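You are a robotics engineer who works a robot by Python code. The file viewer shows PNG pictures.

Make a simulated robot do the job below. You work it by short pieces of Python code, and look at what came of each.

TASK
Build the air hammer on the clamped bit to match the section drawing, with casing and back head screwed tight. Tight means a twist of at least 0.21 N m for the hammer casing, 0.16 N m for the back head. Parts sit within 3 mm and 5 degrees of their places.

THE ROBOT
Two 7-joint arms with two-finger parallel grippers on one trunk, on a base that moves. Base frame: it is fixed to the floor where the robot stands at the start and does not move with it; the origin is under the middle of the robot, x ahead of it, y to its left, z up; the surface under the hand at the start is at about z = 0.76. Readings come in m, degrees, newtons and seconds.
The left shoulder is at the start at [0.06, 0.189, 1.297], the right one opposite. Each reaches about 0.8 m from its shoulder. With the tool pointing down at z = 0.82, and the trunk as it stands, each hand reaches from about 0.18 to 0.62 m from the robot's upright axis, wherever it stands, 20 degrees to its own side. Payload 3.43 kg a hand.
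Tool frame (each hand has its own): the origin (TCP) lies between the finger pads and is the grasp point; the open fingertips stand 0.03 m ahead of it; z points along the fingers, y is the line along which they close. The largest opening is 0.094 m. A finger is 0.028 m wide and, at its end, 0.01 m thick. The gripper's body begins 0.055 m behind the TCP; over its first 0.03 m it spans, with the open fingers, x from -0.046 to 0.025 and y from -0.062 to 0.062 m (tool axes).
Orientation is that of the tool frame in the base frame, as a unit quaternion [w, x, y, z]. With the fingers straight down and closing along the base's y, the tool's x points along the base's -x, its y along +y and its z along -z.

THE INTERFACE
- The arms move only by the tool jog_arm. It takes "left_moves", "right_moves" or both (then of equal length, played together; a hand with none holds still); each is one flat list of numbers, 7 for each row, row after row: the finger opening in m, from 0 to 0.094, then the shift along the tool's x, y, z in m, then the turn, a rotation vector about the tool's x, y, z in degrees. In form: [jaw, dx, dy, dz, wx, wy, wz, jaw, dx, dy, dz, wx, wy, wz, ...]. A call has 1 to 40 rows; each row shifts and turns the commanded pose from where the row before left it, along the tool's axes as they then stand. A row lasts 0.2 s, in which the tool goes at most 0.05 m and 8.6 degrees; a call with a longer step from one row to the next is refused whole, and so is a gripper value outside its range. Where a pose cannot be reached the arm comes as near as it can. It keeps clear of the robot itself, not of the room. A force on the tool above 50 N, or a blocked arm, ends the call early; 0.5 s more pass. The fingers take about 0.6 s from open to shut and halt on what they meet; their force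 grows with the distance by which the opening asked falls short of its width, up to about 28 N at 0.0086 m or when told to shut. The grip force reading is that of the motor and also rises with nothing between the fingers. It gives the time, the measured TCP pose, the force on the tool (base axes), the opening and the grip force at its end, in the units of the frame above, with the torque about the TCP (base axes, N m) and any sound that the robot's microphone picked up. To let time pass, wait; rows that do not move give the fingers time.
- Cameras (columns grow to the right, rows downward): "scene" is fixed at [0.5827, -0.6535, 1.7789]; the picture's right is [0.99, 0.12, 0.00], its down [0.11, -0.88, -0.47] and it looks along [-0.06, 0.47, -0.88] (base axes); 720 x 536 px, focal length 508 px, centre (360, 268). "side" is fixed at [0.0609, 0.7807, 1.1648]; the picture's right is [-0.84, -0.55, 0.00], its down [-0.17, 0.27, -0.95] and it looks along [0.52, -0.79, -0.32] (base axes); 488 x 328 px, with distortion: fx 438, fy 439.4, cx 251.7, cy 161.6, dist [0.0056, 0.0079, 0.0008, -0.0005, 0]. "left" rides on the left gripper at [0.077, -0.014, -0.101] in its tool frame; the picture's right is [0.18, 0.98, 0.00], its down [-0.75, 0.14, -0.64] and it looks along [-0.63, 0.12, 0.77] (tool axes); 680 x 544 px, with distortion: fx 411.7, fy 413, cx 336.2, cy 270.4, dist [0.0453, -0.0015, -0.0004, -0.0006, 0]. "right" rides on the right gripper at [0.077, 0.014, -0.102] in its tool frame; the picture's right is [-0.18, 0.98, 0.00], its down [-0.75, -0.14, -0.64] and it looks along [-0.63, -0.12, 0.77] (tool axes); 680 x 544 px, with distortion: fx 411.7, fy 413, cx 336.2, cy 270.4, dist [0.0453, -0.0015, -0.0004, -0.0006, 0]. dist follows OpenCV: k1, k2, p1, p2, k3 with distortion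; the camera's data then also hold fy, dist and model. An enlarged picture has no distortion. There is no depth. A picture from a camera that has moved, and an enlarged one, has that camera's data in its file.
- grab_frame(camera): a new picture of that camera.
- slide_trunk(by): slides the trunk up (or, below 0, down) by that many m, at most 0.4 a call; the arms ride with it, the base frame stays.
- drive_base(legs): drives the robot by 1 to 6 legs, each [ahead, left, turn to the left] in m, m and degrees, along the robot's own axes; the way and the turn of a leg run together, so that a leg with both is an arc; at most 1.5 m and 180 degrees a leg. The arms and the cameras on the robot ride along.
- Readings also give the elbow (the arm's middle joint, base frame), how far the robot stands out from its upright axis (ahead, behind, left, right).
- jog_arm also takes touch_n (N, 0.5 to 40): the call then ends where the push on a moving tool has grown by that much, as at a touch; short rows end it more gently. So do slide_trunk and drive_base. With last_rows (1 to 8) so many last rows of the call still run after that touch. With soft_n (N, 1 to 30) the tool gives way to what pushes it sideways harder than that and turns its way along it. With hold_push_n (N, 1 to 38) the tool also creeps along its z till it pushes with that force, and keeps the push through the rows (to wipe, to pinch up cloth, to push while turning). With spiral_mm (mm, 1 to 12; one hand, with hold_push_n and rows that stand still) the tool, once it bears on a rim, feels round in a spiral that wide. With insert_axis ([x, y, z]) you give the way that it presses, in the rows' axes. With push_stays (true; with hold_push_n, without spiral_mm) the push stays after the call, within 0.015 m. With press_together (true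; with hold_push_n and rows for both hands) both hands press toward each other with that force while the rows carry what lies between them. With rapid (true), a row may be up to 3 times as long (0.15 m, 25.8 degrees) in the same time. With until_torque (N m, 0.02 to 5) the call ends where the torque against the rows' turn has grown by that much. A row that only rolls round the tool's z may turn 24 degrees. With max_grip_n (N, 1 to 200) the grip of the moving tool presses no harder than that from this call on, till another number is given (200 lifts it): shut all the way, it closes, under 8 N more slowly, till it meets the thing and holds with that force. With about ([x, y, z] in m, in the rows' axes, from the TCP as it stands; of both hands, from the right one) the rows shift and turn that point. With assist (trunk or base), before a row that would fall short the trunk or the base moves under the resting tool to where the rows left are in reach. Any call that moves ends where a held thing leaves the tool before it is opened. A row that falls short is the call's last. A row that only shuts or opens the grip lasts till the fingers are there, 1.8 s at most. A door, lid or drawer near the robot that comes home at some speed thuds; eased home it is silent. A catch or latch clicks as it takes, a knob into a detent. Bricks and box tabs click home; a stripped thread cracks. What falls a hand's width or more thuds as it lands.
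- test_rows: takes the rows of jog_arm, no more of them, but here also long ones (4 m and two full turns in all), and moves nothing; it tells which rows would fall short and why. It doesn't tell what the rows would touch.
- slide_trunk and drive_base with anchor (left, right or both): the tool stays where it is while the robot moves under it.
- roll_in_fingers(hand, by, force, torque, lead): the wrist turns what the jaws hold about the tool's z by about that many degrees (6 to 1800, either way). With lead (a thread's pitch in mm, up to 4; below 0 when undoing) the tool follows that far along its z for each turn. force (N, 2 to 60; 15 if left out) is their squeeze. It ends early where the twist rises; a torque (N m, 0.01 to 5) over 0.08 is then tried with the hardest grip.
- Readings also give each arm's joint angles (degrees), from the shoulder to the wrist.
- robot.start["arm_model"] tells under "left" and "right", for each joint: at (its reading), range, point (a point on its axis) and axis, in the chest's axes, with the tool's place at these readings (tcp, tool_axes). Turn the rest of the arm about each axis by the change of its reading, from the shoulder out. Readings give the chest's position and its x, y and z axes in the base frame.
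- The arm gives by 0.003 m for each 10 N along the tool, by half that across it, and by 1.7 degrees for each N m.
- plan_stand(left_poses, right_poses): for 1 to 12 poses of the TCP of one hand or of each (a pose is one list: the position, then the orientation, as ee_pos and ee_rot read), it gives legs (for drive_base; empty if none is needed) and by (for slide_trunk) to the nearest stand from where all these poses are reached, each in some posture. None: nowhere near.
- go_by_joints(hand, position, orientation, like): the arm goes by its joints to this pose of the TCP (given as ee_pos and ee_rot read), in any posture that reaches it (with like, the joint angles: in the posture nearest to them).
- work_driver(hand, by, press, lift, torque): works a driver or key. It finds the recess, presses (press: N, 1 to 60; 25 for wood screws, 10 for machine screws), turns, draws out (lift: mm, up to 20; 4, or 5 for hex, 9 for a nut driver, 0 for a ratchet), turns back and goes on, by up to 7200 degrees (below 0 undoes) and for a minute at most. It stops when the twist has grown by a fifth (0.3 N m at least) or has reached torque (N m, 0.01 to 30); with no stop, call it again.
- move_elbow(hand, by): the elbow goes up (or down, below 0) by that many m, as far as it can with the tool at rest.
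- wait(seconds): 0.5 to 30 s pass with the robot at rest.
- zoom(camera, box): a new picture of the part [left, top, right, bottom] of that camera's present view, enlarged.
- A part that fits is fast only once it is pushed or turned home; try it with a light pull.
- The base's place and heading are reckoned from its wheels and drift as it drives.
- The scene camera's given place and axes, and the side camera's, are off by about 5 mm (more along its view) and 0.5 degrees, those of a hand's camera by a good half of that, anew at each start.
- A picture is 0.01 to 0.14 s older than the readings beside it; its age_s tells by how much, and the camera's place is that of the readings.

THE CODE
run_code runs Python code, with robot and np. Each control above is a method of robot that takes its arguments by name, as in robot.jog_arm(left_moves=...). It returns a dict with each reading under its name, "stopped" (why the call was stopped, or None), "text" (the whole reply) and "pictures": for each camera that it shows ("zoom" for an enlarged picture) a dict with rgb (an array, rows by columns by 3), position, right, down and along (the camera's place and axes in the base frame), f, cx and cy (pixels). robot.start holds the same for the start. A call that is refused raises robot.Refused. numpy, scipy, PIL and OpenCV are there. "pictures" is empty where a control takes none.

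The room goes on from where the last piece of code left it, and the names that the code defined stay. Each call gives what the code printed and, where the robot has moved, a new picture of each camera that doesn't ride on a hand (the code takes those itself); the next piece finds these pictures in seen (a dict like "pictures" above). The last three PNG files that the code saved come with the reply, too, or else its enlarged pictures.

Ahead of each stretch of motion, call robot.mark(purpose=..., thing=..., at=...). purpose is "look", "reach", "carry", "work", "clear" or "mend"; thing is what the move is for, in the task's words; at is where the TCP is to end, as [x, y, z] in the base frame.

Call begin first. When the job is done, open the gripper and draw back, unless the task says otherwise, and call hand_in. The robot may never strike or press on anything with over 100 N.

Request:
begin()

```text
The code runs in /workdir/runs/start0.
time_s: 0.0
left_ee_pos: [0.3827, 0.1574, 1.0963]
left_ee_rot: [0.0, 0.0, 1.0, 0.001]
left_force: [-0.7, 0.2, 0.6]
left_ft_torque: [0.04, 0.04, 0.0]
left_grip_width: 0.0942
left_grip_force: 0.1
left_joint angles: [-5.5, 19.5, 23.5, 114.4, 0.0, 22.6, 5.5]
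left_elbow: [0.247, 0.1705, 1.5365]
right_ee_pos: [0.3219, -0.4353, 1.1229]
right_ee_rot: [-0.001, -0.001, 1.0, 0.0]
right_force: [-0.1, 0.1, -0.1]
right_ft_torque: [0.0, 0.01, 0.01]
right_grip_width: 0.094
right_grip_force: 0.1
right_joint angles: [43.3, 19.0, 23.5, 105.6, 0.0, 32.0, -43.3]
right_elbow: [0.1939, -0.3163, 1.5427]
trunk travel left (down, up): [-0.869, 0.121]
robot x, y, heading: [-0.002, 0.0032, -0.1]
stands out: [0.429, 0.23, 0.259, 0.497]
chest position: [0.0023, -0.0001, 1.2971]
chest axes: [[1.0, 0.0, -0.0013], [0.0, 1.0, 0.0008], [0.0013, -0.0008, 1.0]]
at 0 s; pictures: scene, side
```

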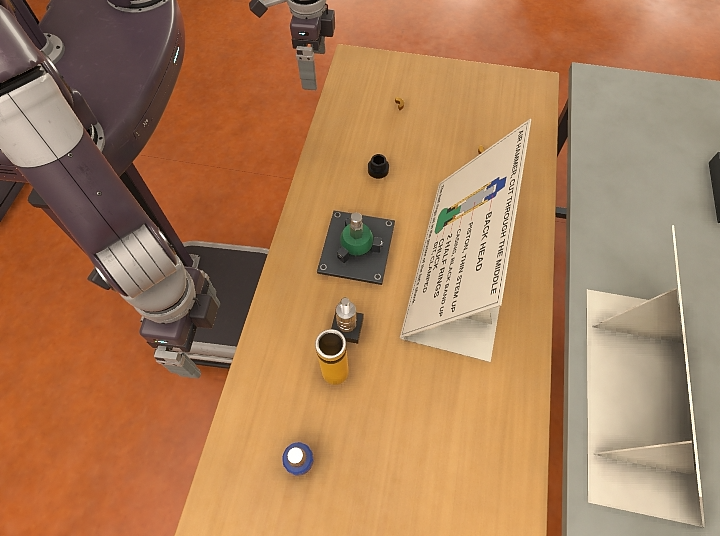

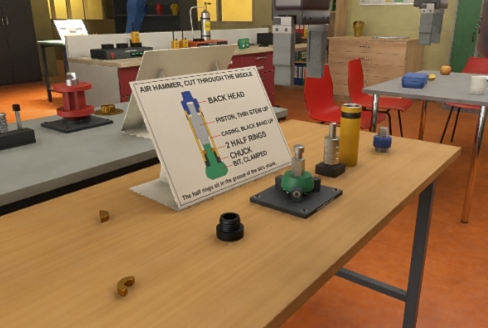

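```python
from PIL import Image
import cv2
def sv(p,name):
    Image.fromarray(p['rgb']).save(name)
r=robot.zoom(camera='side',box=[125,60,295,215]); sv(r['pictures']['zoom'],'a.png'); print(r['text']); print({k:v for k,v in r['pictures']['zoom'].items() if k!='rgb'}, r['pictures']['zoom']['rgb'].shape)
r=robot.zoom(camera='side',box=[165,80,255,190]); sv(r['pictures']['zoom'],'b.png')
r=robot.zoom(camera='scene',box=[415,160,525,250]); sv(r['pictures']['zoom'],'c.png')
print(robot.start.keys())
print(robot.start['arm_model'])
```

```text
2.12 times; it has an f, cx and cy of its own
{'position': array([0.0609, 0.7807, 1.1648]), 'right': array([-0.8373, -0.5467,  0.    ]), 'down': array([-0.1734,  0.2655, -0.9484]), 'along': array([ 0.5185, -0.7941, -0.3171]), 'f': 928.2, 'cx': 332.2, 'cy': 214.5, 'age_s': 0.028} (327, 488, 3)
dict_keys(['stopped', 'text', 'time_s', 'left_ee_pos', 'left_ee_rot', 'left_force', 'left_ft_torque', 'left_grip_width', 'left_grip_force', 'left_joint angles', 'left_elbow', 'right_ee_pos', 'right_ee_rot', 'right_force', 'right_ft_torque', 'right_grip_width', 'right_grip_force', 'right_joint angles', 'right_elbow', 'trunk travel left (down, up)', 'robot x, y, heading', 'stands out', 'chest position', 'chest axes', 'pictures', 'arm_model'])
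{'left': {'at': [-5.45, 19.51, 23.51, 114.42, -0.01, 22.55, 5.46], 'range': [[-129.0, 129.0], [-18.0, 155.0], [-26.0, 95.0], [2.0, 147.0], [-164.0, 164.0], [-115.0, 55.0], [-172.0, 172.0]], 'point': [[0.0585, 0.1898, -0.0997], [0.0584, 0.1899, 0.0003], [0.111, 0.185, 0.15], [0.2439, 0.1723, 0.2426], [0.3089, 0.1661, 0.1761], [0.3794, 0.1592, 0.0063], [0.3795, 0.1592, -0.0637]], 'axis': [[-0.0013, 0.0008, 1.0], [0.0951, 0.9955, -0.0007], [0.0951, 0.9955, -0.0007], [0.0951, 0.9955, -0.0007], [-0.3831, 0.0372, 0.923], [0.0952, 0.9955, -0.0006], [-0.0014, 0.0007, 1.0]], 'slides': [False, False, False, False, False, False, False], 'tcp': [0.3797, 0.1591, -0.1987], 'tool_axes': [[-1.0, 0.0, -0.0014], [0.0, 1.0, -0.0007], [0.0014, -0.0007, -1.0]]}, 'right': {'at': [43.29, 18.98, 23.46, 105.58, 0.02, 31.97, -43.3], 'range': [[-129.0, 129.0], [-18.0, 155.0], [-26.0, 95.0], [2.0, 147.0], [-164.0, 164.0], [-115.0, 55.0], [-172.0, 172.0]], 'point': [[0.0585, -0.1879, -0.0994], [0.0584, -0.1878, 0.0006], [0.0957, -0.2231, 0.1508], [0.1922, -0.314, 0.2448], [0.2471, -0.3656, 0.1899], [0.3182, -0.4325, 0.034], [0.3183, -0.4326, -0.036]], 'axis': [[0.0013, -0.0008, -1.0], [0.6856, 0.7279, 0.0003], [0.6856, 0.7279, 0.0003], [0.6856, 0.7279, 0.0003], [0.3867, -0.3639, -0.8474], [0.6858, 0.7278, 0.0004], [0.0015, -0.0008, -1.0]], 'slides': [False, False, False, False, False, False, False], 'tcp': [0.3185, -0.4327, -0.171], 'tool_axes': [[-1.0, 0.0, -0.0015], [0.0, 1.0, -0.0008], [0.0015, -0.0008, -1.0]]}}
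at 0 s; pictures: a.png, b.png, c.png
```

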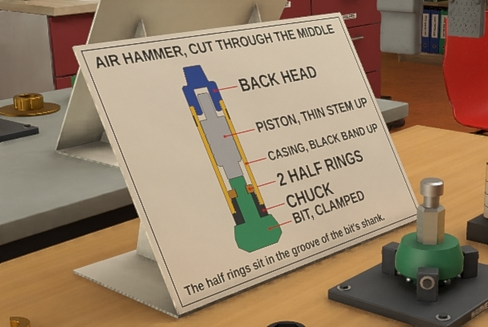

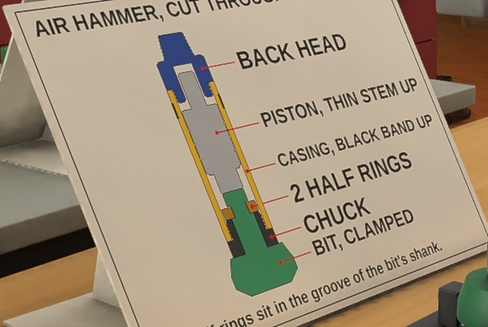

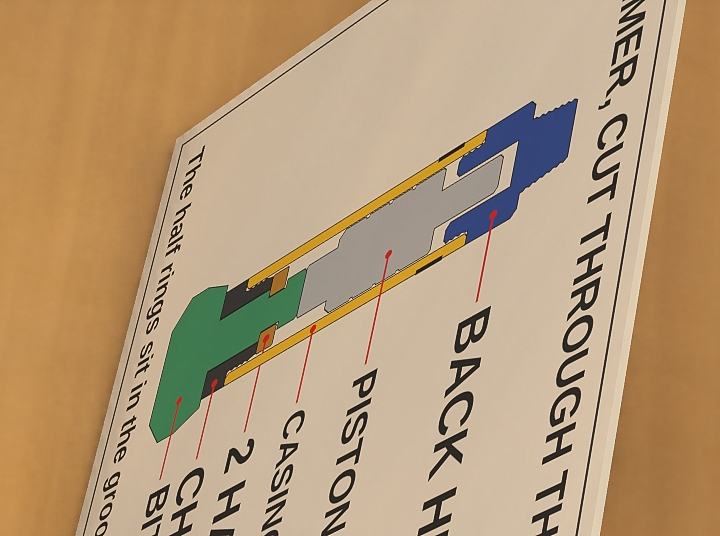

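```python
Z={}
def zm(cam,box,name=None,key=None):
    p=robot.zoom(camera=cam,box=[int(b) for b in box])['pictures']['zoom']
    if name: sv(p,name)
    if key: Z[key]=p
    return p
def zc(cam,u,v,k=6,name=None,key=None):
    W,H={'scene':(720,536),'side':(488,328),'left':(680,544),'right':(680,544)}[cam]
    w,h=W/k/2,H/k/2
    u=min(max(u,w),W-w); v=min(max(v,h),H-h)
    return zm(cam,[u-w,v-h,u+w,v+h],name,key)
zc('scene',357,243,6,'a.png','sc_bit')
zc('scene',378,165,6,'b.png','sc_chuck')
zc('scene',340,340,5.5,'c.png','sc_cas')
```

```text
at 0 s; pictures: a.png, b.png, c.png
```

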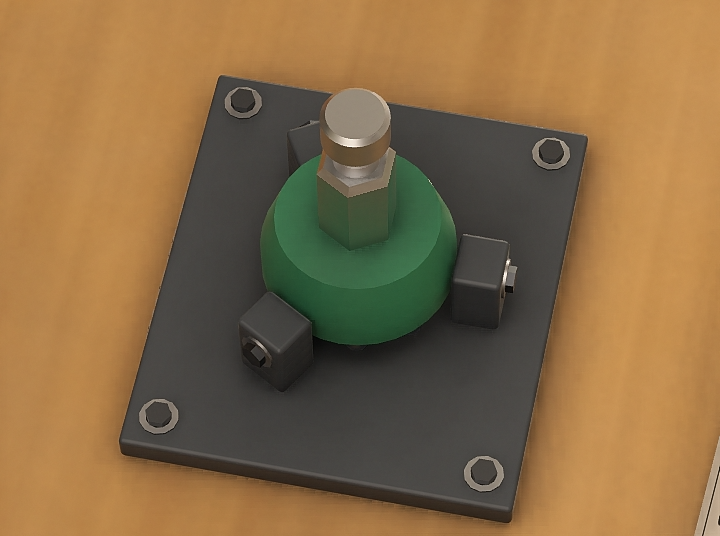

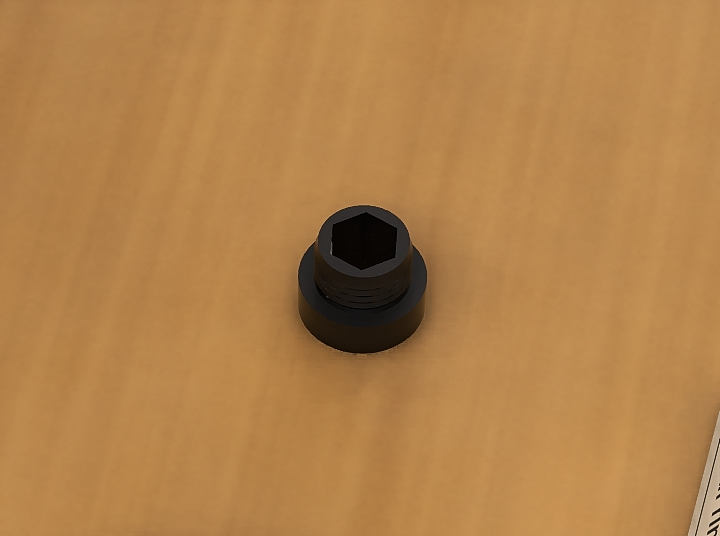

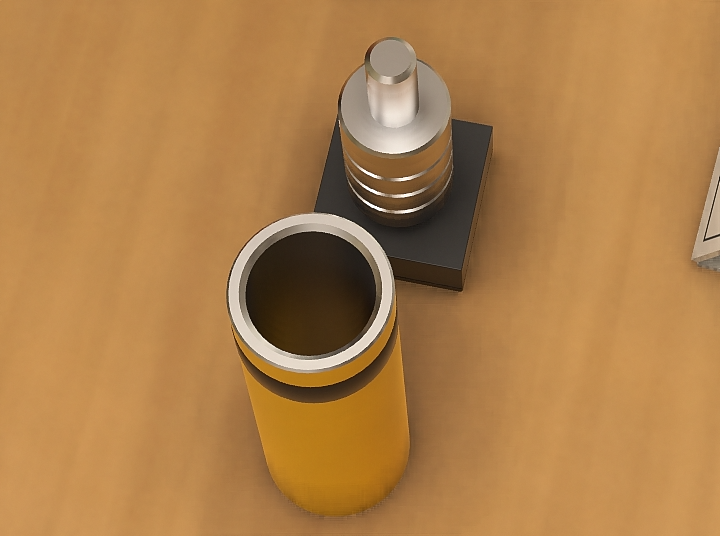

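```python
def up(p,name,s=2):
    Image.fromarray(cv2.resize(p['rgb'],None,fx=s,fy=s,interpolation=cv2.INTER_CUBIC)).save(name)
up(zc('side',297,178,4.5,None,'sd_bit'),'a.png')
up(zc('side',230,226,6,None,'sd_chuck'),'b.png')
up(zc('side',352,140,4,None,'sd_cas'),'c.png')
```

```text
at 0 s; pictures: a.png, b.png, c.png
```

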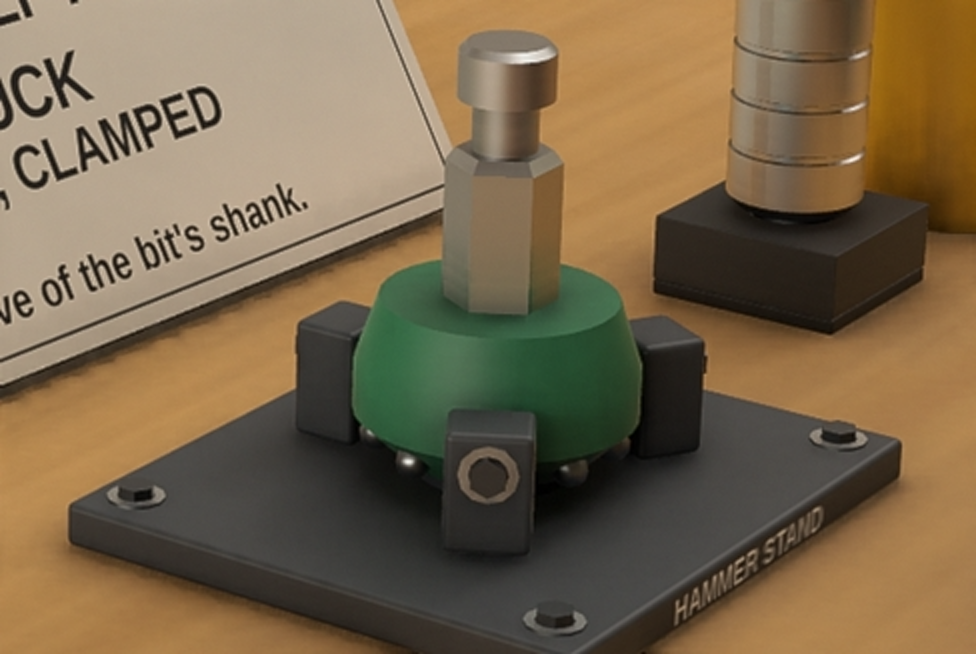

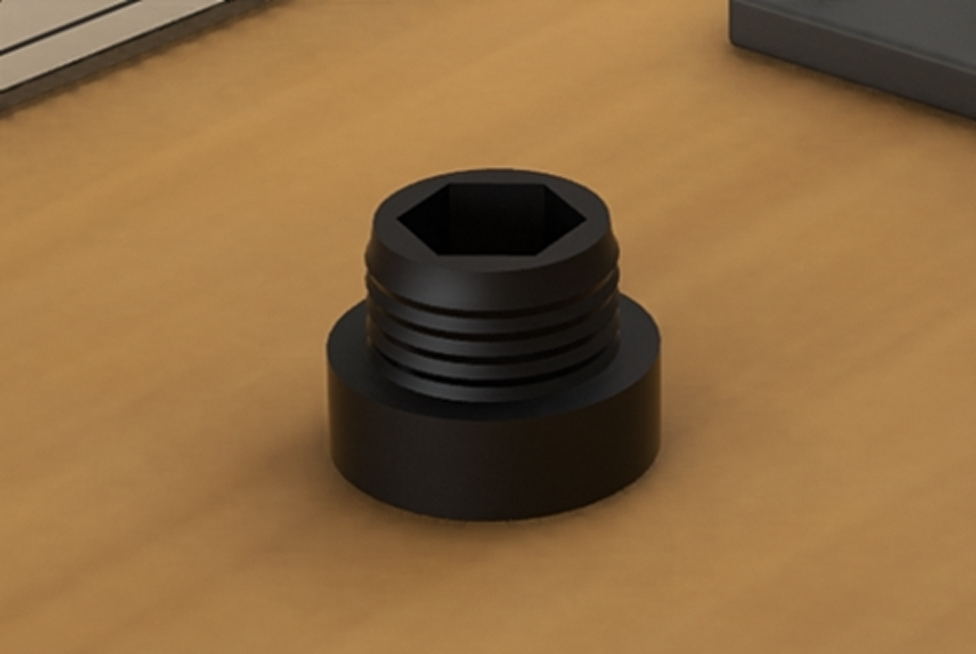

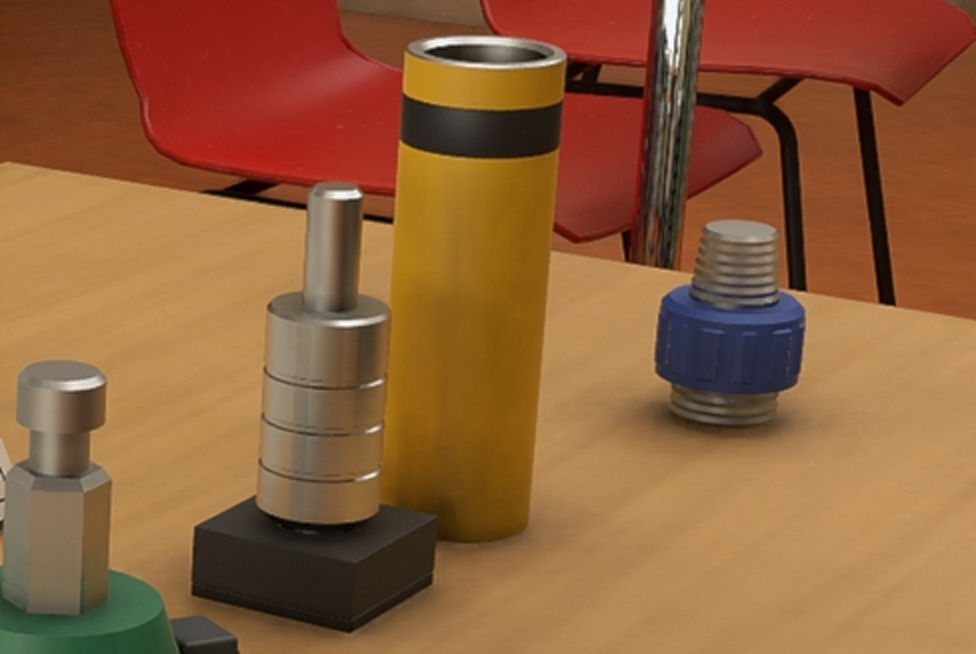

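```python
a=zc('scene',399,103,6,None,'sc_r1'); b=zc('scene',481,150,6,None,'sc_r2')
def crop(p,u,v,w,h,s):
    im=p['rgb'][int(v-h/2):int(v+h/2),int(u-w/2):int(u+w/2)]
    return cv2.resize(im,None,fx=s,fy=s,interpolation=cv2.INTER_CUBIC)
Image.fromarray(np.hstack([crop(a,360,268,160,160,4),crop(b,360,268,160,160,4)])).save('a.png')
a=zc('side',125,286,6,None,'sd_r1'); b=zc('side',104,215,6,None,'sd_r2')
Image.fromarray(np.hstack([crop(a,244,164,160,160,4),crop(b,244,164,160,160,4)])).save('b.png')
zc('scene',297,459,6,'c.png','sc_head')
for k,p in Z.items(): print(k,p['f'],p['cx'],p['cy'],p['rgb'].shape)
```

```text
sc_bit 3046.3 378.0 421.0 (536, 720, 3)
sc_chuck 3046.3 252.0 889.0 (536, 720, 3)
sc_cas 2790.5 472.7 -125.0 (536, 720, 3)
sd_bit 1961.4 43.3 92.8 (327, 488, 3)
sd_chuck 2620.5 376.7 -217.1 (327, 488, 3)
sd_cas 1753.6 -157.6 250.0 (327, 488, 3)
sc_r1 3046.3 126.0 1261.0 (536, 720, 3)
sc_r2 3046.3 -366.0 979.0 (536, 720, 3)
sd_r1 2620.5 1003.1 -573.3 (327, 488, 3)
sd_r2 2616.5 1127.6 -150.5 (327, 488, 3)
sc_head 3046.3 738.0 -875.0 (536, 720, 3)
at 0 s; pictures: a.png, b.png, c.png
```

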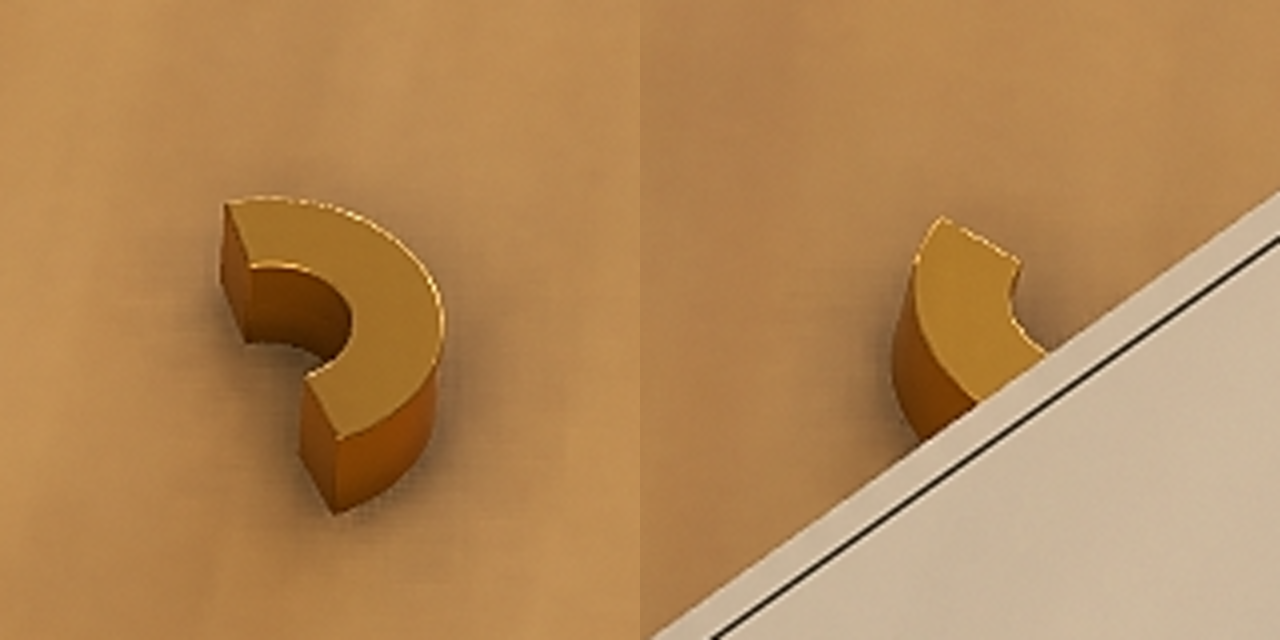

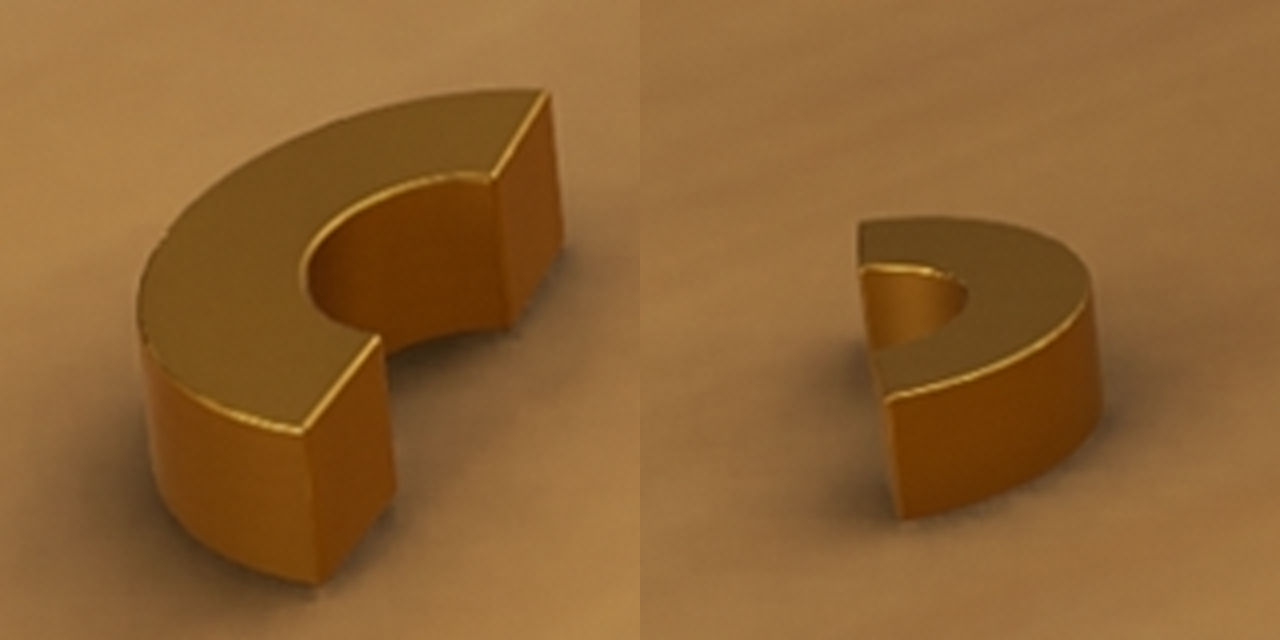

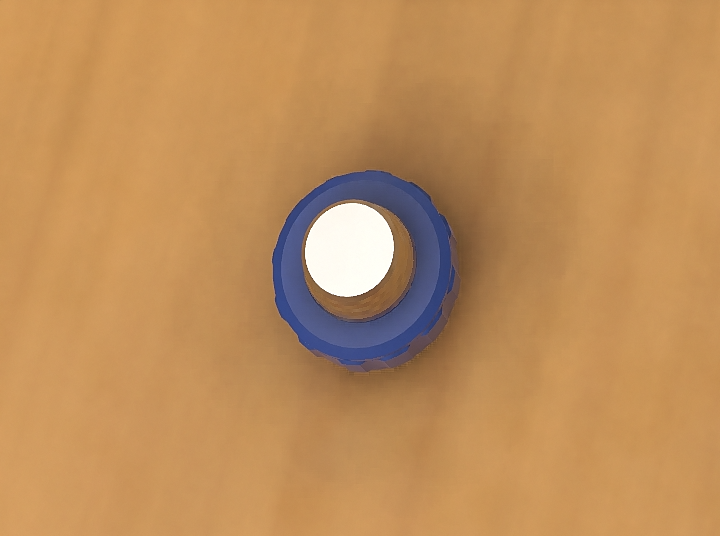

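```python
L0=robot.grab_frame(camera='left')['pictures']['left']; R0=robot.grab_frame(camera='right')['pictures']['right']
sv(L0,'a.png'); sv(R0,'b.png')
for p in (L0,R0,robot.start['pictures']['scene'],robot.start['pictures']['side']): print({k:v for k,v in p.items() if k!='rgb'})
```

```text
{'position': array([0.3056, 0.1413, 1.1981]), 'right': array([-1.857e-01,  9.826e-01,  4.000e-04]), 'down': array([0.7541, 0.1423, 0.6412]), 'along': array([ 0.63  ,  0.1193, -0.7674]), 'f': 411.7, 'cx': 336.2, 'cy': 270.4, 'fy': 413.0, 'dist': array([ 0.0453, -0.0015, -0.0004, -0.0006,  0.    ]), 'model': 'radial', 'age_s': 0.041}
{'position': array([ 0.2437, -0.421 ,  1.2261]), 'right': array([0.1835, 0.983 , 0.001 ]), 'down': array([ 0.7543, -0.1414,  0.641 ]), 'along': array([ 0.6304, -0.1169, -0.7675]), 'f': 411.7, 'cx': 336.2, 'cy': 270.4, 'fy': 413.0, 'dist': array([ 0.0453, -0.0015, -0.0004, -0.0006,  0.    ]), 'model': 'radial', 'age_s': 0.019}
{'position': array([ 0.5827, -0.6535,  1.7789]), 'right': array([0.9926, 0.1213, 0.    ]), 'down': array([ 0.1071, -0.8762, -0.4698]), 'along': array([-0.057 ,  0.4663, -0.8828]), 'f': 507.7, 'cx': 360.0, 'cy': 268.0, 'age_s': 0.028}
{'position': array([0.0609, 0.7807, 1.1648]), 'right': array([-0.8373, -0.5467,  0.    ]), 'down': array([-0.1734,  0.2655, -0.9484]), 'along': array([ 0.5185, -0.7941, -0.3171]), 'f': 438.0, 'cx': 251.7, 'cy': 161.6, 'fy': 439.4, 'dist': array([ 0.0056,  0.0079,  0.0008, -0.0005,  0.    ]), 'model': 'radial', 'age_s': 0.028}
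at 0 s; pictures: a.png, b.png
```

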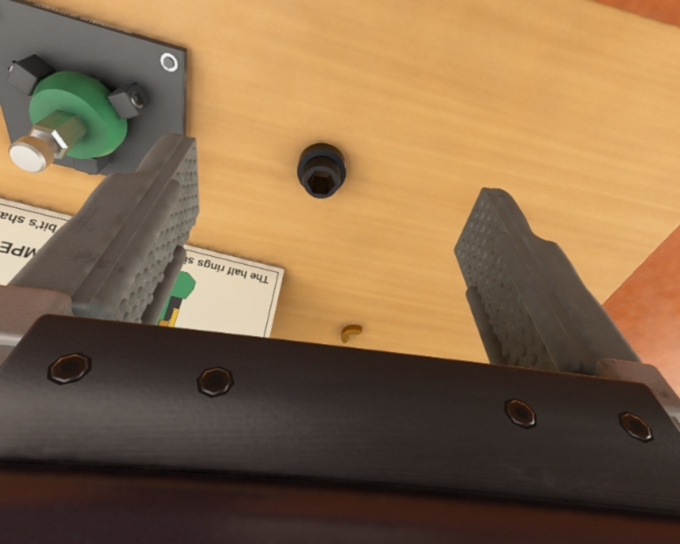

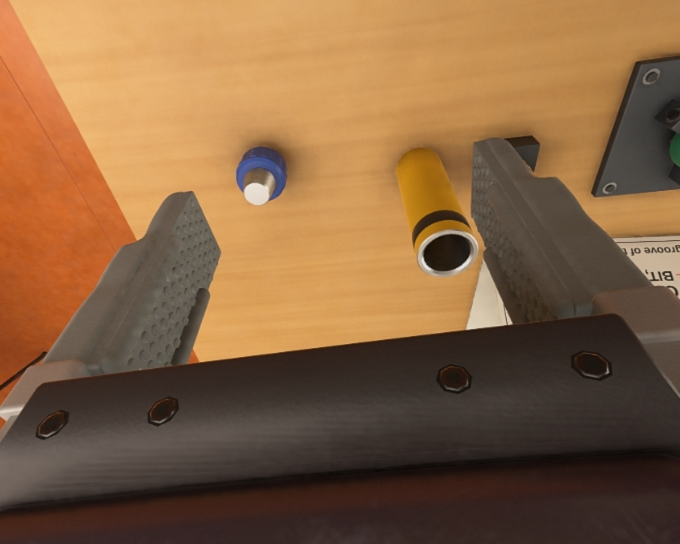

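```python
zc('left',95,90,3.2,'a.png','l0_bit')
zc('left',321,170,6,'b.png','l0_chuck')
zc('left',351,333,6,'c.png','l0_r2')
```

```text
at 0 s; pictures: a.png, b.png, c.png
```

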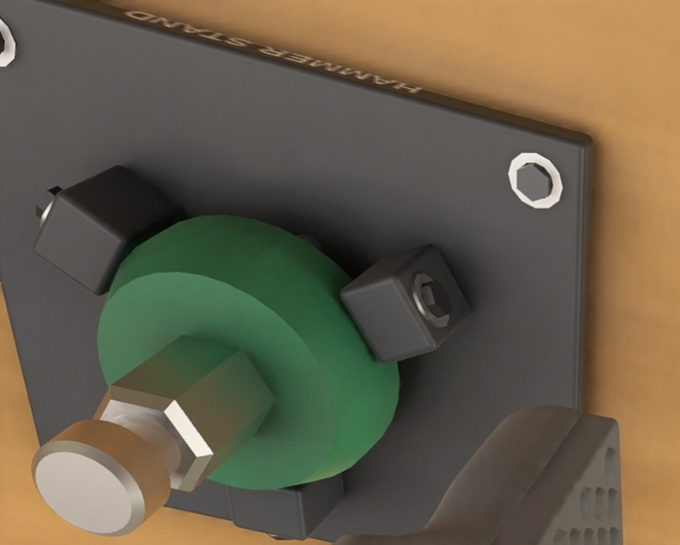

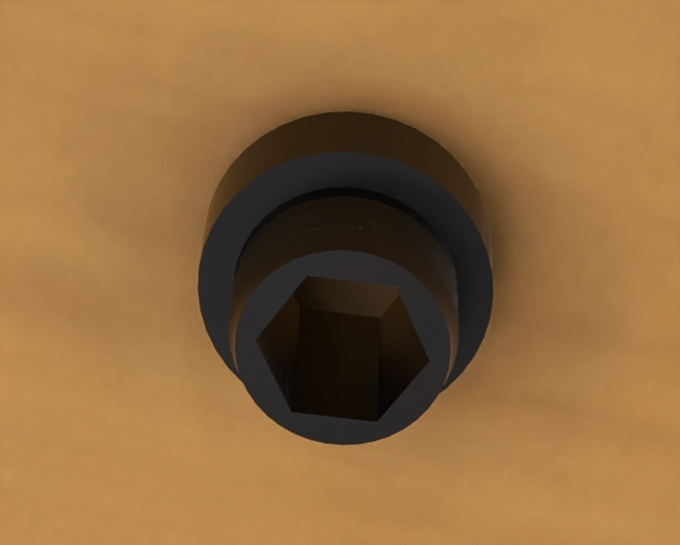

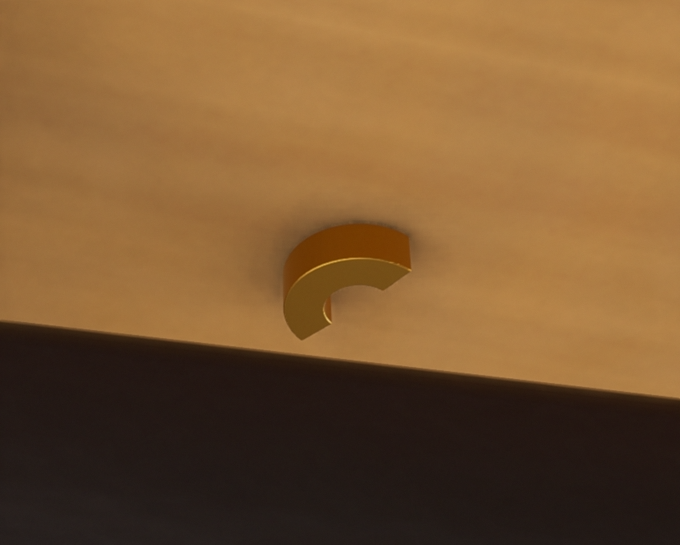

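```python
zc('right',261,175,6,'a.png','r0_head')
zc('right',440,215,3.5,'b.png','r0_cas')
zc('right',630,125,3.3,'c.png','r0_plate')
```

```text
at 0 s; pictures: a.png, b.png, c.png
```

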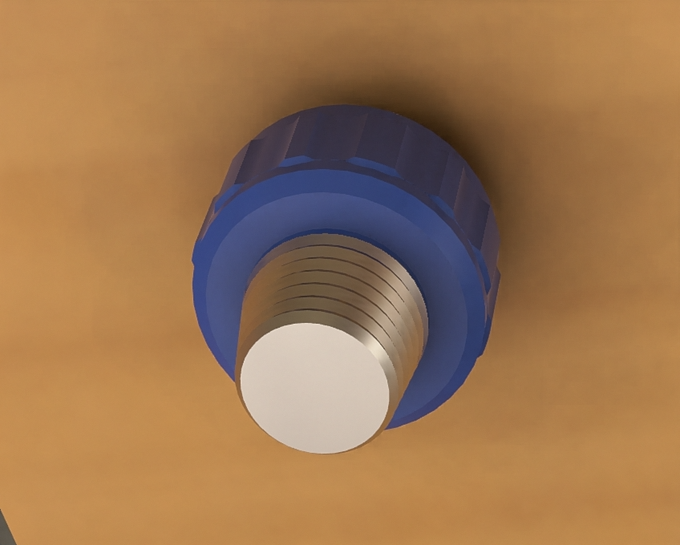

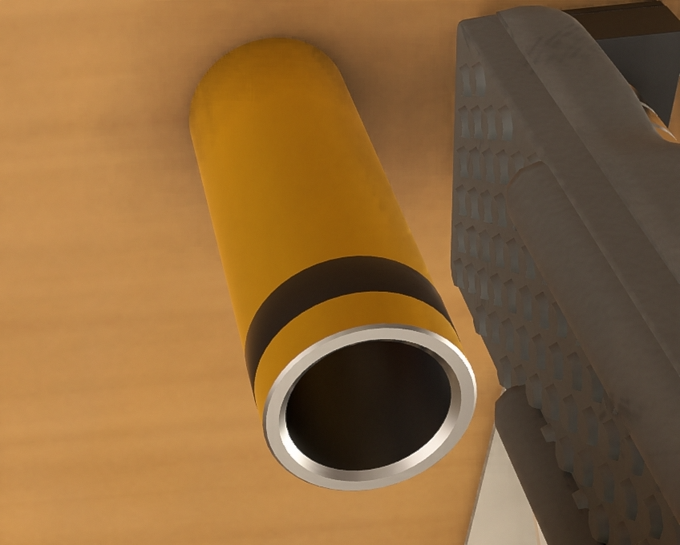

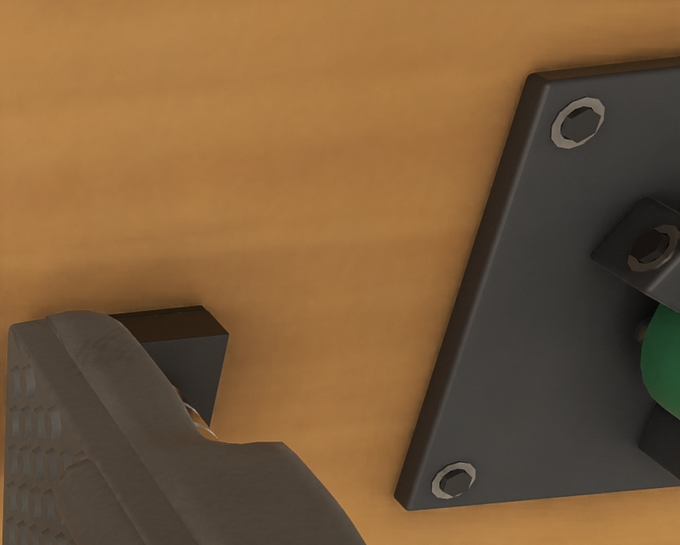

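```python
from scipy.spatial.transform import Rotation as Rot
from scipy.optimize import least_squares
np.set_printoptions(precision=4,suppress=True,linewidth=160)
def camof(key): return {'sc':'scene','sd':'side'}.get(key[:2], 'left' if key[0]=='l' else 'right')
CORR={c:np.zeros(6) for c in ('scene','side','left','right')}
def campose(key,corr=None):
    p=Z[key]; c=(CORR if corr is None else corr)[camof(key)]
    R=np.array([p['right'],p['down'],p['along']]).T
    U,_,Vt=np.linalg.svd(R); R=U@Vt
    return np.array(p['position'])+R@c[:3], R@Rot.from_rotvec(c[3:]).as_matrix()
def proj(key,X,corr=None):
    p=Z[key]; t,R=campose(key,corr); Y=(np.atleast_2d(X)-t)@R
    return np.c_[p['f']*Y[:,0]/Y[:,2]+p['cx'],p['f']*Y[:,1]/Y[:,2]+p['cy']]
def ray(key,u,v):
    p=Z[key]; t,R=campose(key); d=R@np.array([(u-p['cx'])/p['f'],(v-p['cy'])/p['f'],1]); return t,d/np.linalg.norm(d)
def onz(key,u,v,z):
    t,d=ray(key,u,v); return t+d*(z-t[2])/d[2]
def tri(obs):
    A=np.zeros((3,3));b=np.zeros(3)
    for k,u,v in obs:
        t,d=ray(k,u,v);M=np.eye(3)-np.outer(d,d);A+=M;b+=M@t
    return np.linalg.solve(A,b)
h=lambda k,u,v:(k,u/2,v/2)
scr=lambda k,u,v:(k,280+u/4,188+v/4)
sdr=lambda k,u,v:(k,164+u/4,84+v/4)
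OBS={
'bit':[('sc_bit',355.5,114.5),h('sd_bit',508,42.5),('l0_bit',84,490)],
'Wmp':[('sc_bit',243,103),h('sd_bit',555,620),('l0_bit',535.5,180.5)],
'Wpp':[('sc_bit',551,154),h('sd_bit',136,495)],
'Wmm':[('sc_bit',158.5,416),h('sd_bit',838.5,436),('r0_plate',578,122.5)],
'Wpm':[('sc_bit',484,473.5),('r0_plate',453.5,480.5)],
'c90':[('sc_chuck',366,211.5),h('sd_chuck',439,254),('l0_chuck',429,361)],
'c30':[('sc_chuck',397,228),h('sd_chuck',397,218),('l0_chuck',377,421)],
'c-30':[('sc_chuck',395,257),h('sd_chuck',450,183),('l0_chuck',292,412)],
'c-90':[('sc_chuck',361.5,270),h('sd_chuck',545,184),('l0_chuck',257,340)],
'c-150':[('sc_chuck',330,253),h('sd_chuck',587,219),('l0_chuck',307,276)],
'c150':[('sc_chuck',333,224),h('sd_chuck',539,255),('l0_chuck',398,286)],
'r1oA':[scr('sc_r1',227,203),sdr('sd_r1',302,431)],
'r1iA':[scr('sc_r1',250,266),sdr('sd_r1',379,338)],
'r1iB':[scr('sc_r1',306,377),sdr('sd_r1',494,179)],
'r1oB':[scr('sc_r1',338,438),sdr('sd_r1',548,91)],
'r1oBb':[scr('sc_r1',334,514),sdr('sd_r1',563,245)],
'r1oAb':[scr('sc_r1',221,280),sdr('sd_r1',316,586)],
'r2oA':[scr('sc_r2',941-640,217),sdr('sd_r2',888-640,400),('l0_r2',411,269)],
'r2iA':[scr('sc_r2',1019-640,262),('l0_r2',384,290)],
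'r2iB':[sdr('sd_r2',862-640,268),('l0_r2',331,323)],
'r2oB':[sdr('sd_r2',860-640,223),('l0_r2',302,339)],
'cas':[('sc_cas',311,291),h('sd_cas',486,50),('r0_cas',370,408)],
'pis':[('sc_cas',390.5,58),h('sd_cas',336,186)],
'head':[('sc_head',349.5,249),h('sd_cas',740,231),('r0_head',314.5,388)],
}
cams=list(CORR)
def ba(OBS):
    names=list(OBS); P0=np.array([tri(OBS[n]) for n in names])
    def res(x):
        corr={c:x[6*i:6*i+6] for i,c in enumerate(cams)}; P=x[24:].reshape(-1,3); r=[]
        for n,X in zip(names,P):
            for k,u,v in OBS[n]: r+=list((proj(k,X,corr)[0]-[u,v])/1.0)
        for c in cams:
            s=1 if c in('scene','side') else 0.55
            r+=list(corr[c][:3]/(np.array([.003,.003,.005])*s))+list(corr[c][3:]/(np.radians(.3)*s))
        return np.array(r)
    s=least_squares(res,np.r_[np.concatenate([CORR[c] for c in cams]),P0.ravel()],x_scale=1e-3)
    for i,c in enumerate(cams): CORR[c]=s.x[6*i:6*i+6]; print(c,CORR[c][:3]*1e3,np.degrees(CORR[c][3:]))
    P=dict(zip(names,s.x[24:].reshape(-1,3)))
    for n in names: print(n,P[n],[np.round(proj(k,P[n])[0]-[u,v],1).tolist() for k,u,v in OBS[n]])
    return P
P=ba(OBS)
```

```text
scene [-3.6771  0.3743 -2.8679] [-0.0229 -0.4352 -0.0727]
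side [ 0.0224 -1.558  -0.2271] [ 0.0752 -0.1598 -0.1564]
left [ 0.4889 -0.4501  2.1493] [-0.0456 -0.0791  0.1553]
right [0.1558 0.8535 1.2395] [ 0.0094  0.0421 -0.1001]
bit [ 0.4911 -0.0667  0.8901] [[0.0, 0.2], [0.7, -0.1], [0.2, 0.2]]
Wmp [0.4348 0.0092 0.7752] [[0.2, 0.1], [-0.1, -0.2], [0.1, -0.2]]
Wpp [0.5582 0.0003 0.7752] [[0.2, -0.1], [0.3, 0.1]]
Wmm [ 0.4241 -0.1341  0.7763] [[0.2, -0.3], [-0.3, -0.4], [-0.3, -0.5]]
Wpm [ 0.5476 -0.1435  0.7765] [[0.0, 0.1], [0.1, 0.0]]
c90 [0.5146 0.1802 0.8018] [[0.1, 0.2], [0.2, -0.0], [0.1, 0.1]]
c30 [0.5281 0.1732 0.8017] [[0.0, 0.1], [0.2, 0.0], [0.1, 0.1]]
c-30 [0.529  0.1579 0.8018] [[0.3, 0.2], [-0.1, -0.3], [0.1, -0.2]]
c-90 [0.516  0.1497 0.8017] [[0.1, -0.1], [-0.5, -0.2], [-0.1, -0.3]]
c-150 [0.5024 0.1566 0.8018] [[0.4, 0.5], [0.6, -0.2], [0.3, 0.1]]
c150 [0.5013 0.1722 0.8019] [[-0.9, -0.5], [-1.0, 0.2], [-0.4, -0.1]]
r1oA [0.5345 0.4115 0.7725] [[0.1, -0.0], [0.0, 0.0]]
r1iA [0.5381 0.4019 0.7726] [[0.2, -0.2], [0.1, 0.1]]
r1iB [0.5458 0.3854 0.7726] [[-0.2, 0.1], [-0.1, -0.0]]
r1oB [0.5504 0.3765 0.7728] [[0.2, -0.1], [0.1, 0.1]]
r1oBb [0.5504 0.3765 0.7609] [[-0.4, 0.3], [-0.3, -0.1]]
r1oAb [0.5346 0.4115 0.761 ] [[0.3, -0.2], [0.2, 0.1]]
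r2oA [0.7675 0.2687 0.7731] [[-0.8, 0.1], [-0.2, 0.4], [-0.3, 0.5]]
r2iA [0.7763 0.2637 0.7731] [[0.2, -0.3], [-0.1, -0.2]]
r2iB [0.7908 0.2528 0.7735] [[-0.2, -0.2], [-0.0, -0.2]]
r2oB [0.7986 0.2467 0.7734] [[0.1, 0.1], [0.0, 0.1]]
cas [ 0.4848 -0.3641  0.9325] [[-0.6, -0.2], [0.1, 1.4], [-0.1, 0.7]]
pis [ 0.4961 -0.2674  0.9033] [[0.2, -0.1], [0.4, 0.1]]
head [ 0.4444 -0.5435  0.8386] [[-0.0, 0.3], [-0.2, -0.7], [0.2, -0.2]]
at 0 s; pictures: none, as the robot has not moved
```

```python
def rz(key,u,v,axy):
    # silhouette point -> radius,height about a vertical axis
    t,d=ray(key,u,v); s=np.dot(np.array(axy)-t[:2],d[:2])/np.dot(d[:2],d[:2]); X=t+s*d
    return np.linalg.norm(X[:2]-axy),X[2]
def front(key,u,v,axy,r):
    t,d=ray(key,u,v); a=d[:2]@d[:2]; o=t[:2]-axy; b=2*o@d[:2]; c=o@o-r*r
    s=(-b-np.sqrt(b*b-4*a*c))/2/a; return (t+s*d)[2]
B=P['bit'][:2]; C=np.mean([P[k] for k in P if k[0]=='c' and k!='cas'],0); print('chuck',C)
print('hex',[ (round(np.degrees(np.arctan2(*(P[k]-C)[[1,0]])),1),round(np.linalg.norm(P[k]-C)*1e3,1)) for k in P if k[0]=='c' and k!='cas'])
print('plate centre',np.mean([P[k] for k in P if k[0]=='W'],0))
for n,(u,v) in dict(headL=(458,55),headR=(558,55),headLb=(458,95),headRb=(557,97),neckL=(472,125),neckR=(540,125),gL=(380,298),gR=(623,302)).items(): print(n,rz('sd_bit',u/2,v/2,B))
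for n,(u,v) in dict(topL=(373,220),topR=(610,220),thL=(365,275),thR=(620,272),shL=(327,350),shR=(661,345),bL=(331,450),bR=(659,445)).items(): print('chuck',n,rz('sd_chuck',u/2,v/2,C[:2]))
print('chuck front',front('sd_chuck',494/2,419/2,C[:2],.027),front('sd_chuck',494/2,521/2,C[:2],.027))
for n,(u,v) in dict(tL=(405,50),tR=(567,56),bR=(529,520)).items(): print('cas',n,rz('sd_cas',u/2,v/2,P['cas'][:2]))
for n,(u,v) in dict(sL=(307,200),sR=(363,200),bL=(267,310),bR=(390,315),bbL=(257,505),bbR=(379,510)).items(): print('pis',n,rz('sd_cas',u/2,v/2,P['pis'][:2]))
for n,(u,v) in dict(tL=(702,232),tR=(778,234),pL=(690,295),pR=(779,298),bL=(660,305),bR=(806,314),bbL=(654,365),bbR=(799,376),thL=(669,405),thR=(777,410)).items(): print('head',n,rz('sd_cas',u/2,v/2,P['head'][:2]))
# bit hex
for o in ([('sc_bit',352,249)],[('sc_bit',388,237)],[('sc_bit',319,224)],[('l0_bit',185,335)],[('l0_bit',245,350)],[('l0_bit',274,400)],[h('sd_bit',470,313)],[h('sd_bit',529,314)]):
    X=onz(*o[0],0.8217)[:2]-B; print(o,np.degrees(np.arctan2(X[1],X[0])),np.linalg.norm(X))
for u,v in [(246,293),(376,293),(239,292),(383,292),(229,292),(394,290)]: print(np.linalg.norm(onz('sc_cas',u,v,.9325)[:2]-P['cas'][:2]))
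# rectified drawing
p=zm('scene',[415,160,525,250],None,'sc_draw')
zc('scene',307,55,5,'a.png','sc_lf'); up(zc('side',297,45,3.5,None,'sd_lf'),'b.png'); zc('scene',178,352,6,'c.png','sc_rf')
```

```text
chuck [0.5153 0.165  0.8018]
hex [(np.float64(92.6), np.float64(15.2)), (np.float64(32.5), np.float64(15.3)), (np.float64(-27.2), np.float64(15.5)), (np.float64(-87.1), np.float64(15.3)), (np.float64(-146.9), np.float64(15.3)), (np.float64(152.5), np.float64(15.7))]
plate centre [ 0.4912 -0.067   0.7758]
headL (np.float64(0.012711181063578035), np.float64(0.886377008103717))
headR (np.float64(0.012217632676750812), np.float64(0.8872433415199268))
headLb (np.float64(0.01238041026878533), np.float64(0.8758765718290267))
headRb (np.float64(0.012401489658990354), np.float64(0.8762468365666938))
neckL (np.float64(0.008612103823946731), np.float64(0.8680615683348946))
neckR (np.float64(0.008439826695059818), np.float64(0.8686930821768517))
gL (np.float64(0.03059916806638539), np.float64(0.8209540708113852))
gR (np.float64(0.031251169783839954), np.float64(0.8225180067303807))
chuck topL (np.float64(0.019128330901386797), np.float64(0.8021753643122034))
chuck topR (np.float64(0.018787255348911968), np.float64(0.801258783843972))
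chuck thL (np.float64(0.020613581692954002), np.float64(0.7925403582749854))
chuck thR (np.float64(0.020332339513907373), np.float64(0.7920567345924872))
chuck shL (np.float64(0.027006599627735543), np.float64(0.7795532416517239))
chuck shR (np.float64(0.026878800345889877), np.float64(0.7790671194428853))
chuck bL (np.float64(0.026789940654581047), np.float64(0.7615440223048182))
chuck bR (np.float64(0.026483859206144548), np.float64(0.7610112089095957))
chuck front 0.7800881541541641 0.7621621122335619
cas tL (np.float64(0.027325472554878154), np.float64(0.9323702805188159))
cas tR (np.float64(0.026916126827548268), np.float64(0.9327885418623916))
cas bR (np.float64(0.026947925327809874), np.float64(0.7657288989172402))
pis sL (np.float64(0.00929577361300738), np.float64(0.8982336756729457))
pis sR (np.float64(0.00861977154187315), np.float64(0.8990686162740272))
pis bL (np.float64(0.02016941121487929), np.float64(0.8605915078236914))
pis bR (np.float64(0.01968702214666484), np.float64(0.8610005075577475))
pis bbL (np.float64(0.0198603011014105), np.float64(0.7927511500845938))
pis bbR (np.float64(0.020398364781003063), np.float64(0.7935866968993204))
head tL (np.float64(0.013783526964937284), np.float64(0.8366973407903119))
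head tR (np.float64(0.014302924841456392), np.float64(0.8380320746820527))
head pL (np.float64(0.016006522515865932), np.float64(0.8113212077949424))
head pR (np.float64(0.01709796845198145), np.float64(0.8128175522583276))
head bL (np.float64(0.026886583438801605), np.float64(0.8064854659207576))
head bR (np.float64(0.027632316116148657), np.float64(0.8073728074883137))
head bbL (np.float64(0.027052683358049213), np.float64(0.7820787589563316))
head bbR (np.float64(0.02748278238790228), np.float64(0.7824114541980784))
head thL (np.float64(0.019974236863353576), np.float64(0.7662383800191673))
head thR (np.float64(0.020669535002951763), np.float64(0.7679133495196074))
[('sc_bit', 352, 249)] -91.68781946802822 0.013586566958602525
[('sc_bit', 388, 237)] -29.470799687301472 0.013897418205784069
[('sc_bit', 319, 224)] -162.52629692202436 0.01457766660181719
[('l0_bit', 185, 335)] -151.6185898057577 0.014161792495963768
[('l0_bit', 245, 350)] 142.22721625088724 0.014083709730100086
[('l0_bit', 274, 400)] 80.68633432646938 0.014004934157480225
[('sd_bit', 235.0, 156.5)] 84.16065529821483 0.013649577413531365
[('sd_bit', 264.5, 157.0)] 152.478617233259 0.012870130997132115
0.020575061870170296
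0.020962088995197796
0.02281525010836279
0.023181380747771305
0.026009675744150938
0.026680810434941877
at 0 s; pictures: a.png, b.png, c.png
```

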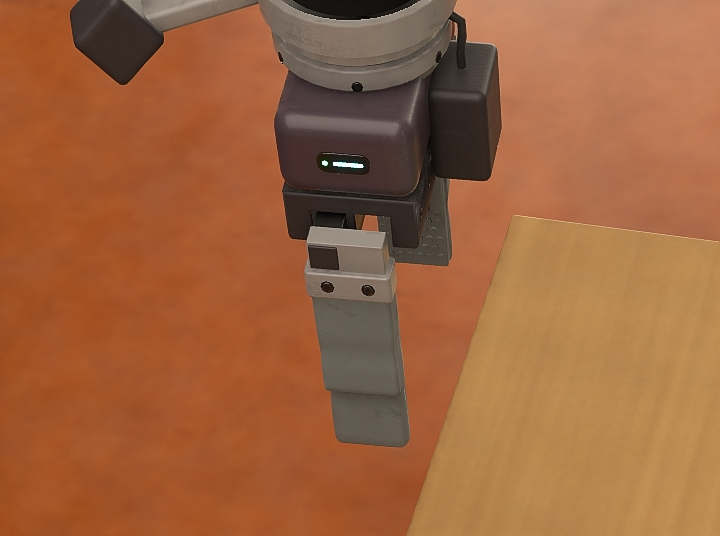

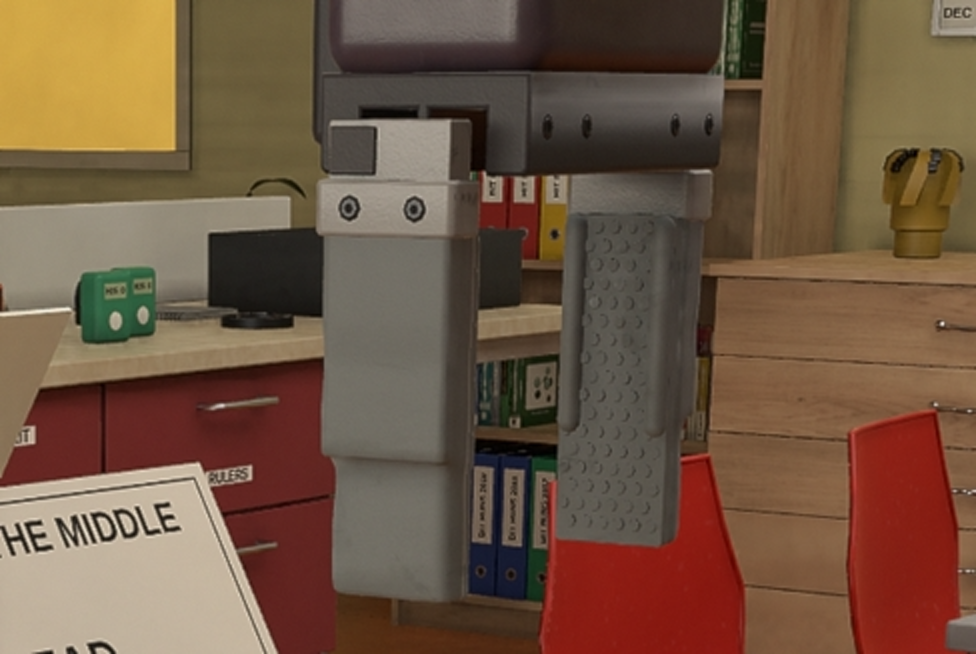

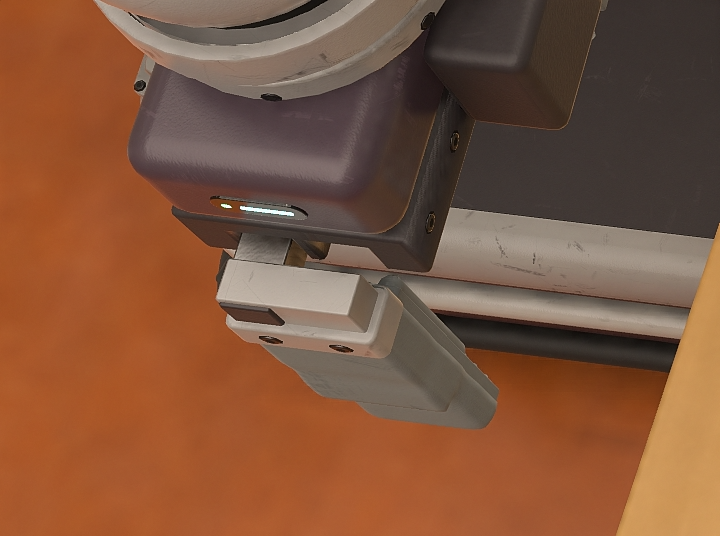

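```python
hexobs=[(('sc_bit',352,249),-90),(('sc_bit',388,237),-30),(('sc_bit',319,224),-150),(('l0_bit',185,335),-150),(('l0_bit',245,350),150),(('l0_bit',274,400),90),(h('sd_bit',470,313),90),(h('sd_bit',529,314),150)]
def f(x):
    return np.concatenate([proj(k,[B[0]+x[1]*np.cos(np.radians(a+x[0])),B[1]+x[1]*np.sin(np.radians(a+x[0])),x[2]])[0]-[u,v] for (k,u,v),a in hexobs])
s=least_squares(f,[-4,.014,.82],x_scale=[1,1e-3,1e-3]); print(s.x,s.fun)
Z['sc_full']=robot.start['pictures']['scene']; Z['sd_full']=robot.start['pictures']['side']
S={n:tri([('sc_full',*a),('sd_full',*b)]) for n,a,b in [('TL',(531,119),(129,82)),('TR',(501,304),(257,66)),('BL',(438,183),(180,209))]}
S['BR']=S['BL']+S['TR']-S['TL']; print(S)
ex=(S['TR']-S['TL']); ey=S['BL']-S['TL']; W=np.linalg.norm(ex); H=np.linalg.norm(ey); print(W,H)
uu,vv=np.meshgrid(np.arange(0.08,0.2,0.00022),np.arange(0.02,H-0.02,0.00022))
X=S['TL']+uu.reshape(-1,1)*ex/W+vv.reshape(-1,1)*ey/H
q=proj('sc_draw',X).astype(np.float32)
Image.fromarray(cv2.remap(Z['sc_draw']['rgb'],q[:,0].reshape(uu.shape),q[:,1].reshape(uu.shape),cv2.INTER_CUBIC)).save('a.png')
print('table edge',onz('sc_full',338,44,.761),onz('sc_full',176,535,.761),onz('sc_full',559,72,.761))
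def Rdown(yaw): return Rot.from_euler('z',yaw,degrees=True)*Rot.from_quat([0,1,0,0])
def q_(R): x,y,z,w=R.as_quat(); return [w,x,y,z]
def R_(q): return Rot.from_quat([q[1],q[2],q[3],q[0]])
for n in '12':
    d=P['r%soA'%n]-P['r%soB'%n]; print(n,(P['r%soA'%n]+P['r%soB'%n])/2,np.degrees(np.arctan2(d[1],d[0]))-90,np.linalg.norm(d))
pose=lambda p,y:list(map(float,p))+list(map(float,q_(Rdown(y))))
print(robot.plan_stand(left_poses=[pose([.515,.165,.795],0),pose([.55,.398,.793],24),pose([.778,.25,.793],55),pose([.49,-.067,.95],0),pose([.49,-.067,.85],0)])['text'])
print(robot.plan_stand(left_poses=[pose([.515,.165,.795],0),pose([.55,.398,.793],24),pose([.778,.25,.793],55),pose([.49,-.067,.95],0),pose([.49,-.067,.85],0)],right_poses=[pose([.485,-.364,.92],0),pose([.444,-.5435,.81],0),pose([.49,-.067,1.19],0),pose([.49,-.067,1.0],0),pose([.496,-.267,.9],0)])['text'])
print(robot.plan_stand(left_poses=[pose([.55,.398,.793],24)])['text'])
print(robot.plan_stand(right_poses=[pose([.444,-.5435,.81],0)])['text'])
zm('scene',[0,0,360,400],'b.png')
```

```text
[-5.8053  0.0146  0.8229] [-3.2604  0.0827 -1.3607  2.0775  1.0147  2.1002  0.0397 -0.9247 -2.9719 -0.9209  0.011  -0.628  -0.9157 -1.7527 -1.5526 -0.6226]
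{'TL': array([0.82  , 0.1173, 1.0269]), 'TR': array([ 0.7558, -0.2991,  1.0303]), 'BL': array([0.6676, 0.1391, 0.768 ]), 'BR': array([ 0.6034, -0.2774,  0.7714])}
0.42136601225339076 0.3011978456846288
table edge [0.3447 0.6224 0.761 ] [ 0.2472 -0.6931  0.761 ] [0.9886 0.58   0.761 ]
1 [0.5424 0.394  0.7727] 24.41617896013389 0.03843604762931785
2 [0.7831 0.2577 0.7732] 54.78296195134001 0.038111567941626824
legs: [[0.3, 0.075, 0.0], [0.0, 0.0, -15.0]]
by: 0.0
legs: [[0.225, 0.0, 0.0], [0.0, 0.0, -15.0]]
by: 0.0
legs: [[0.15, 0.075, 0.0]]
by: 0.0
legs: [[0.075, -0.075, 0.0]]
by: -0.1
at 0 s; pictures: scene, side, a.png, b.png
```

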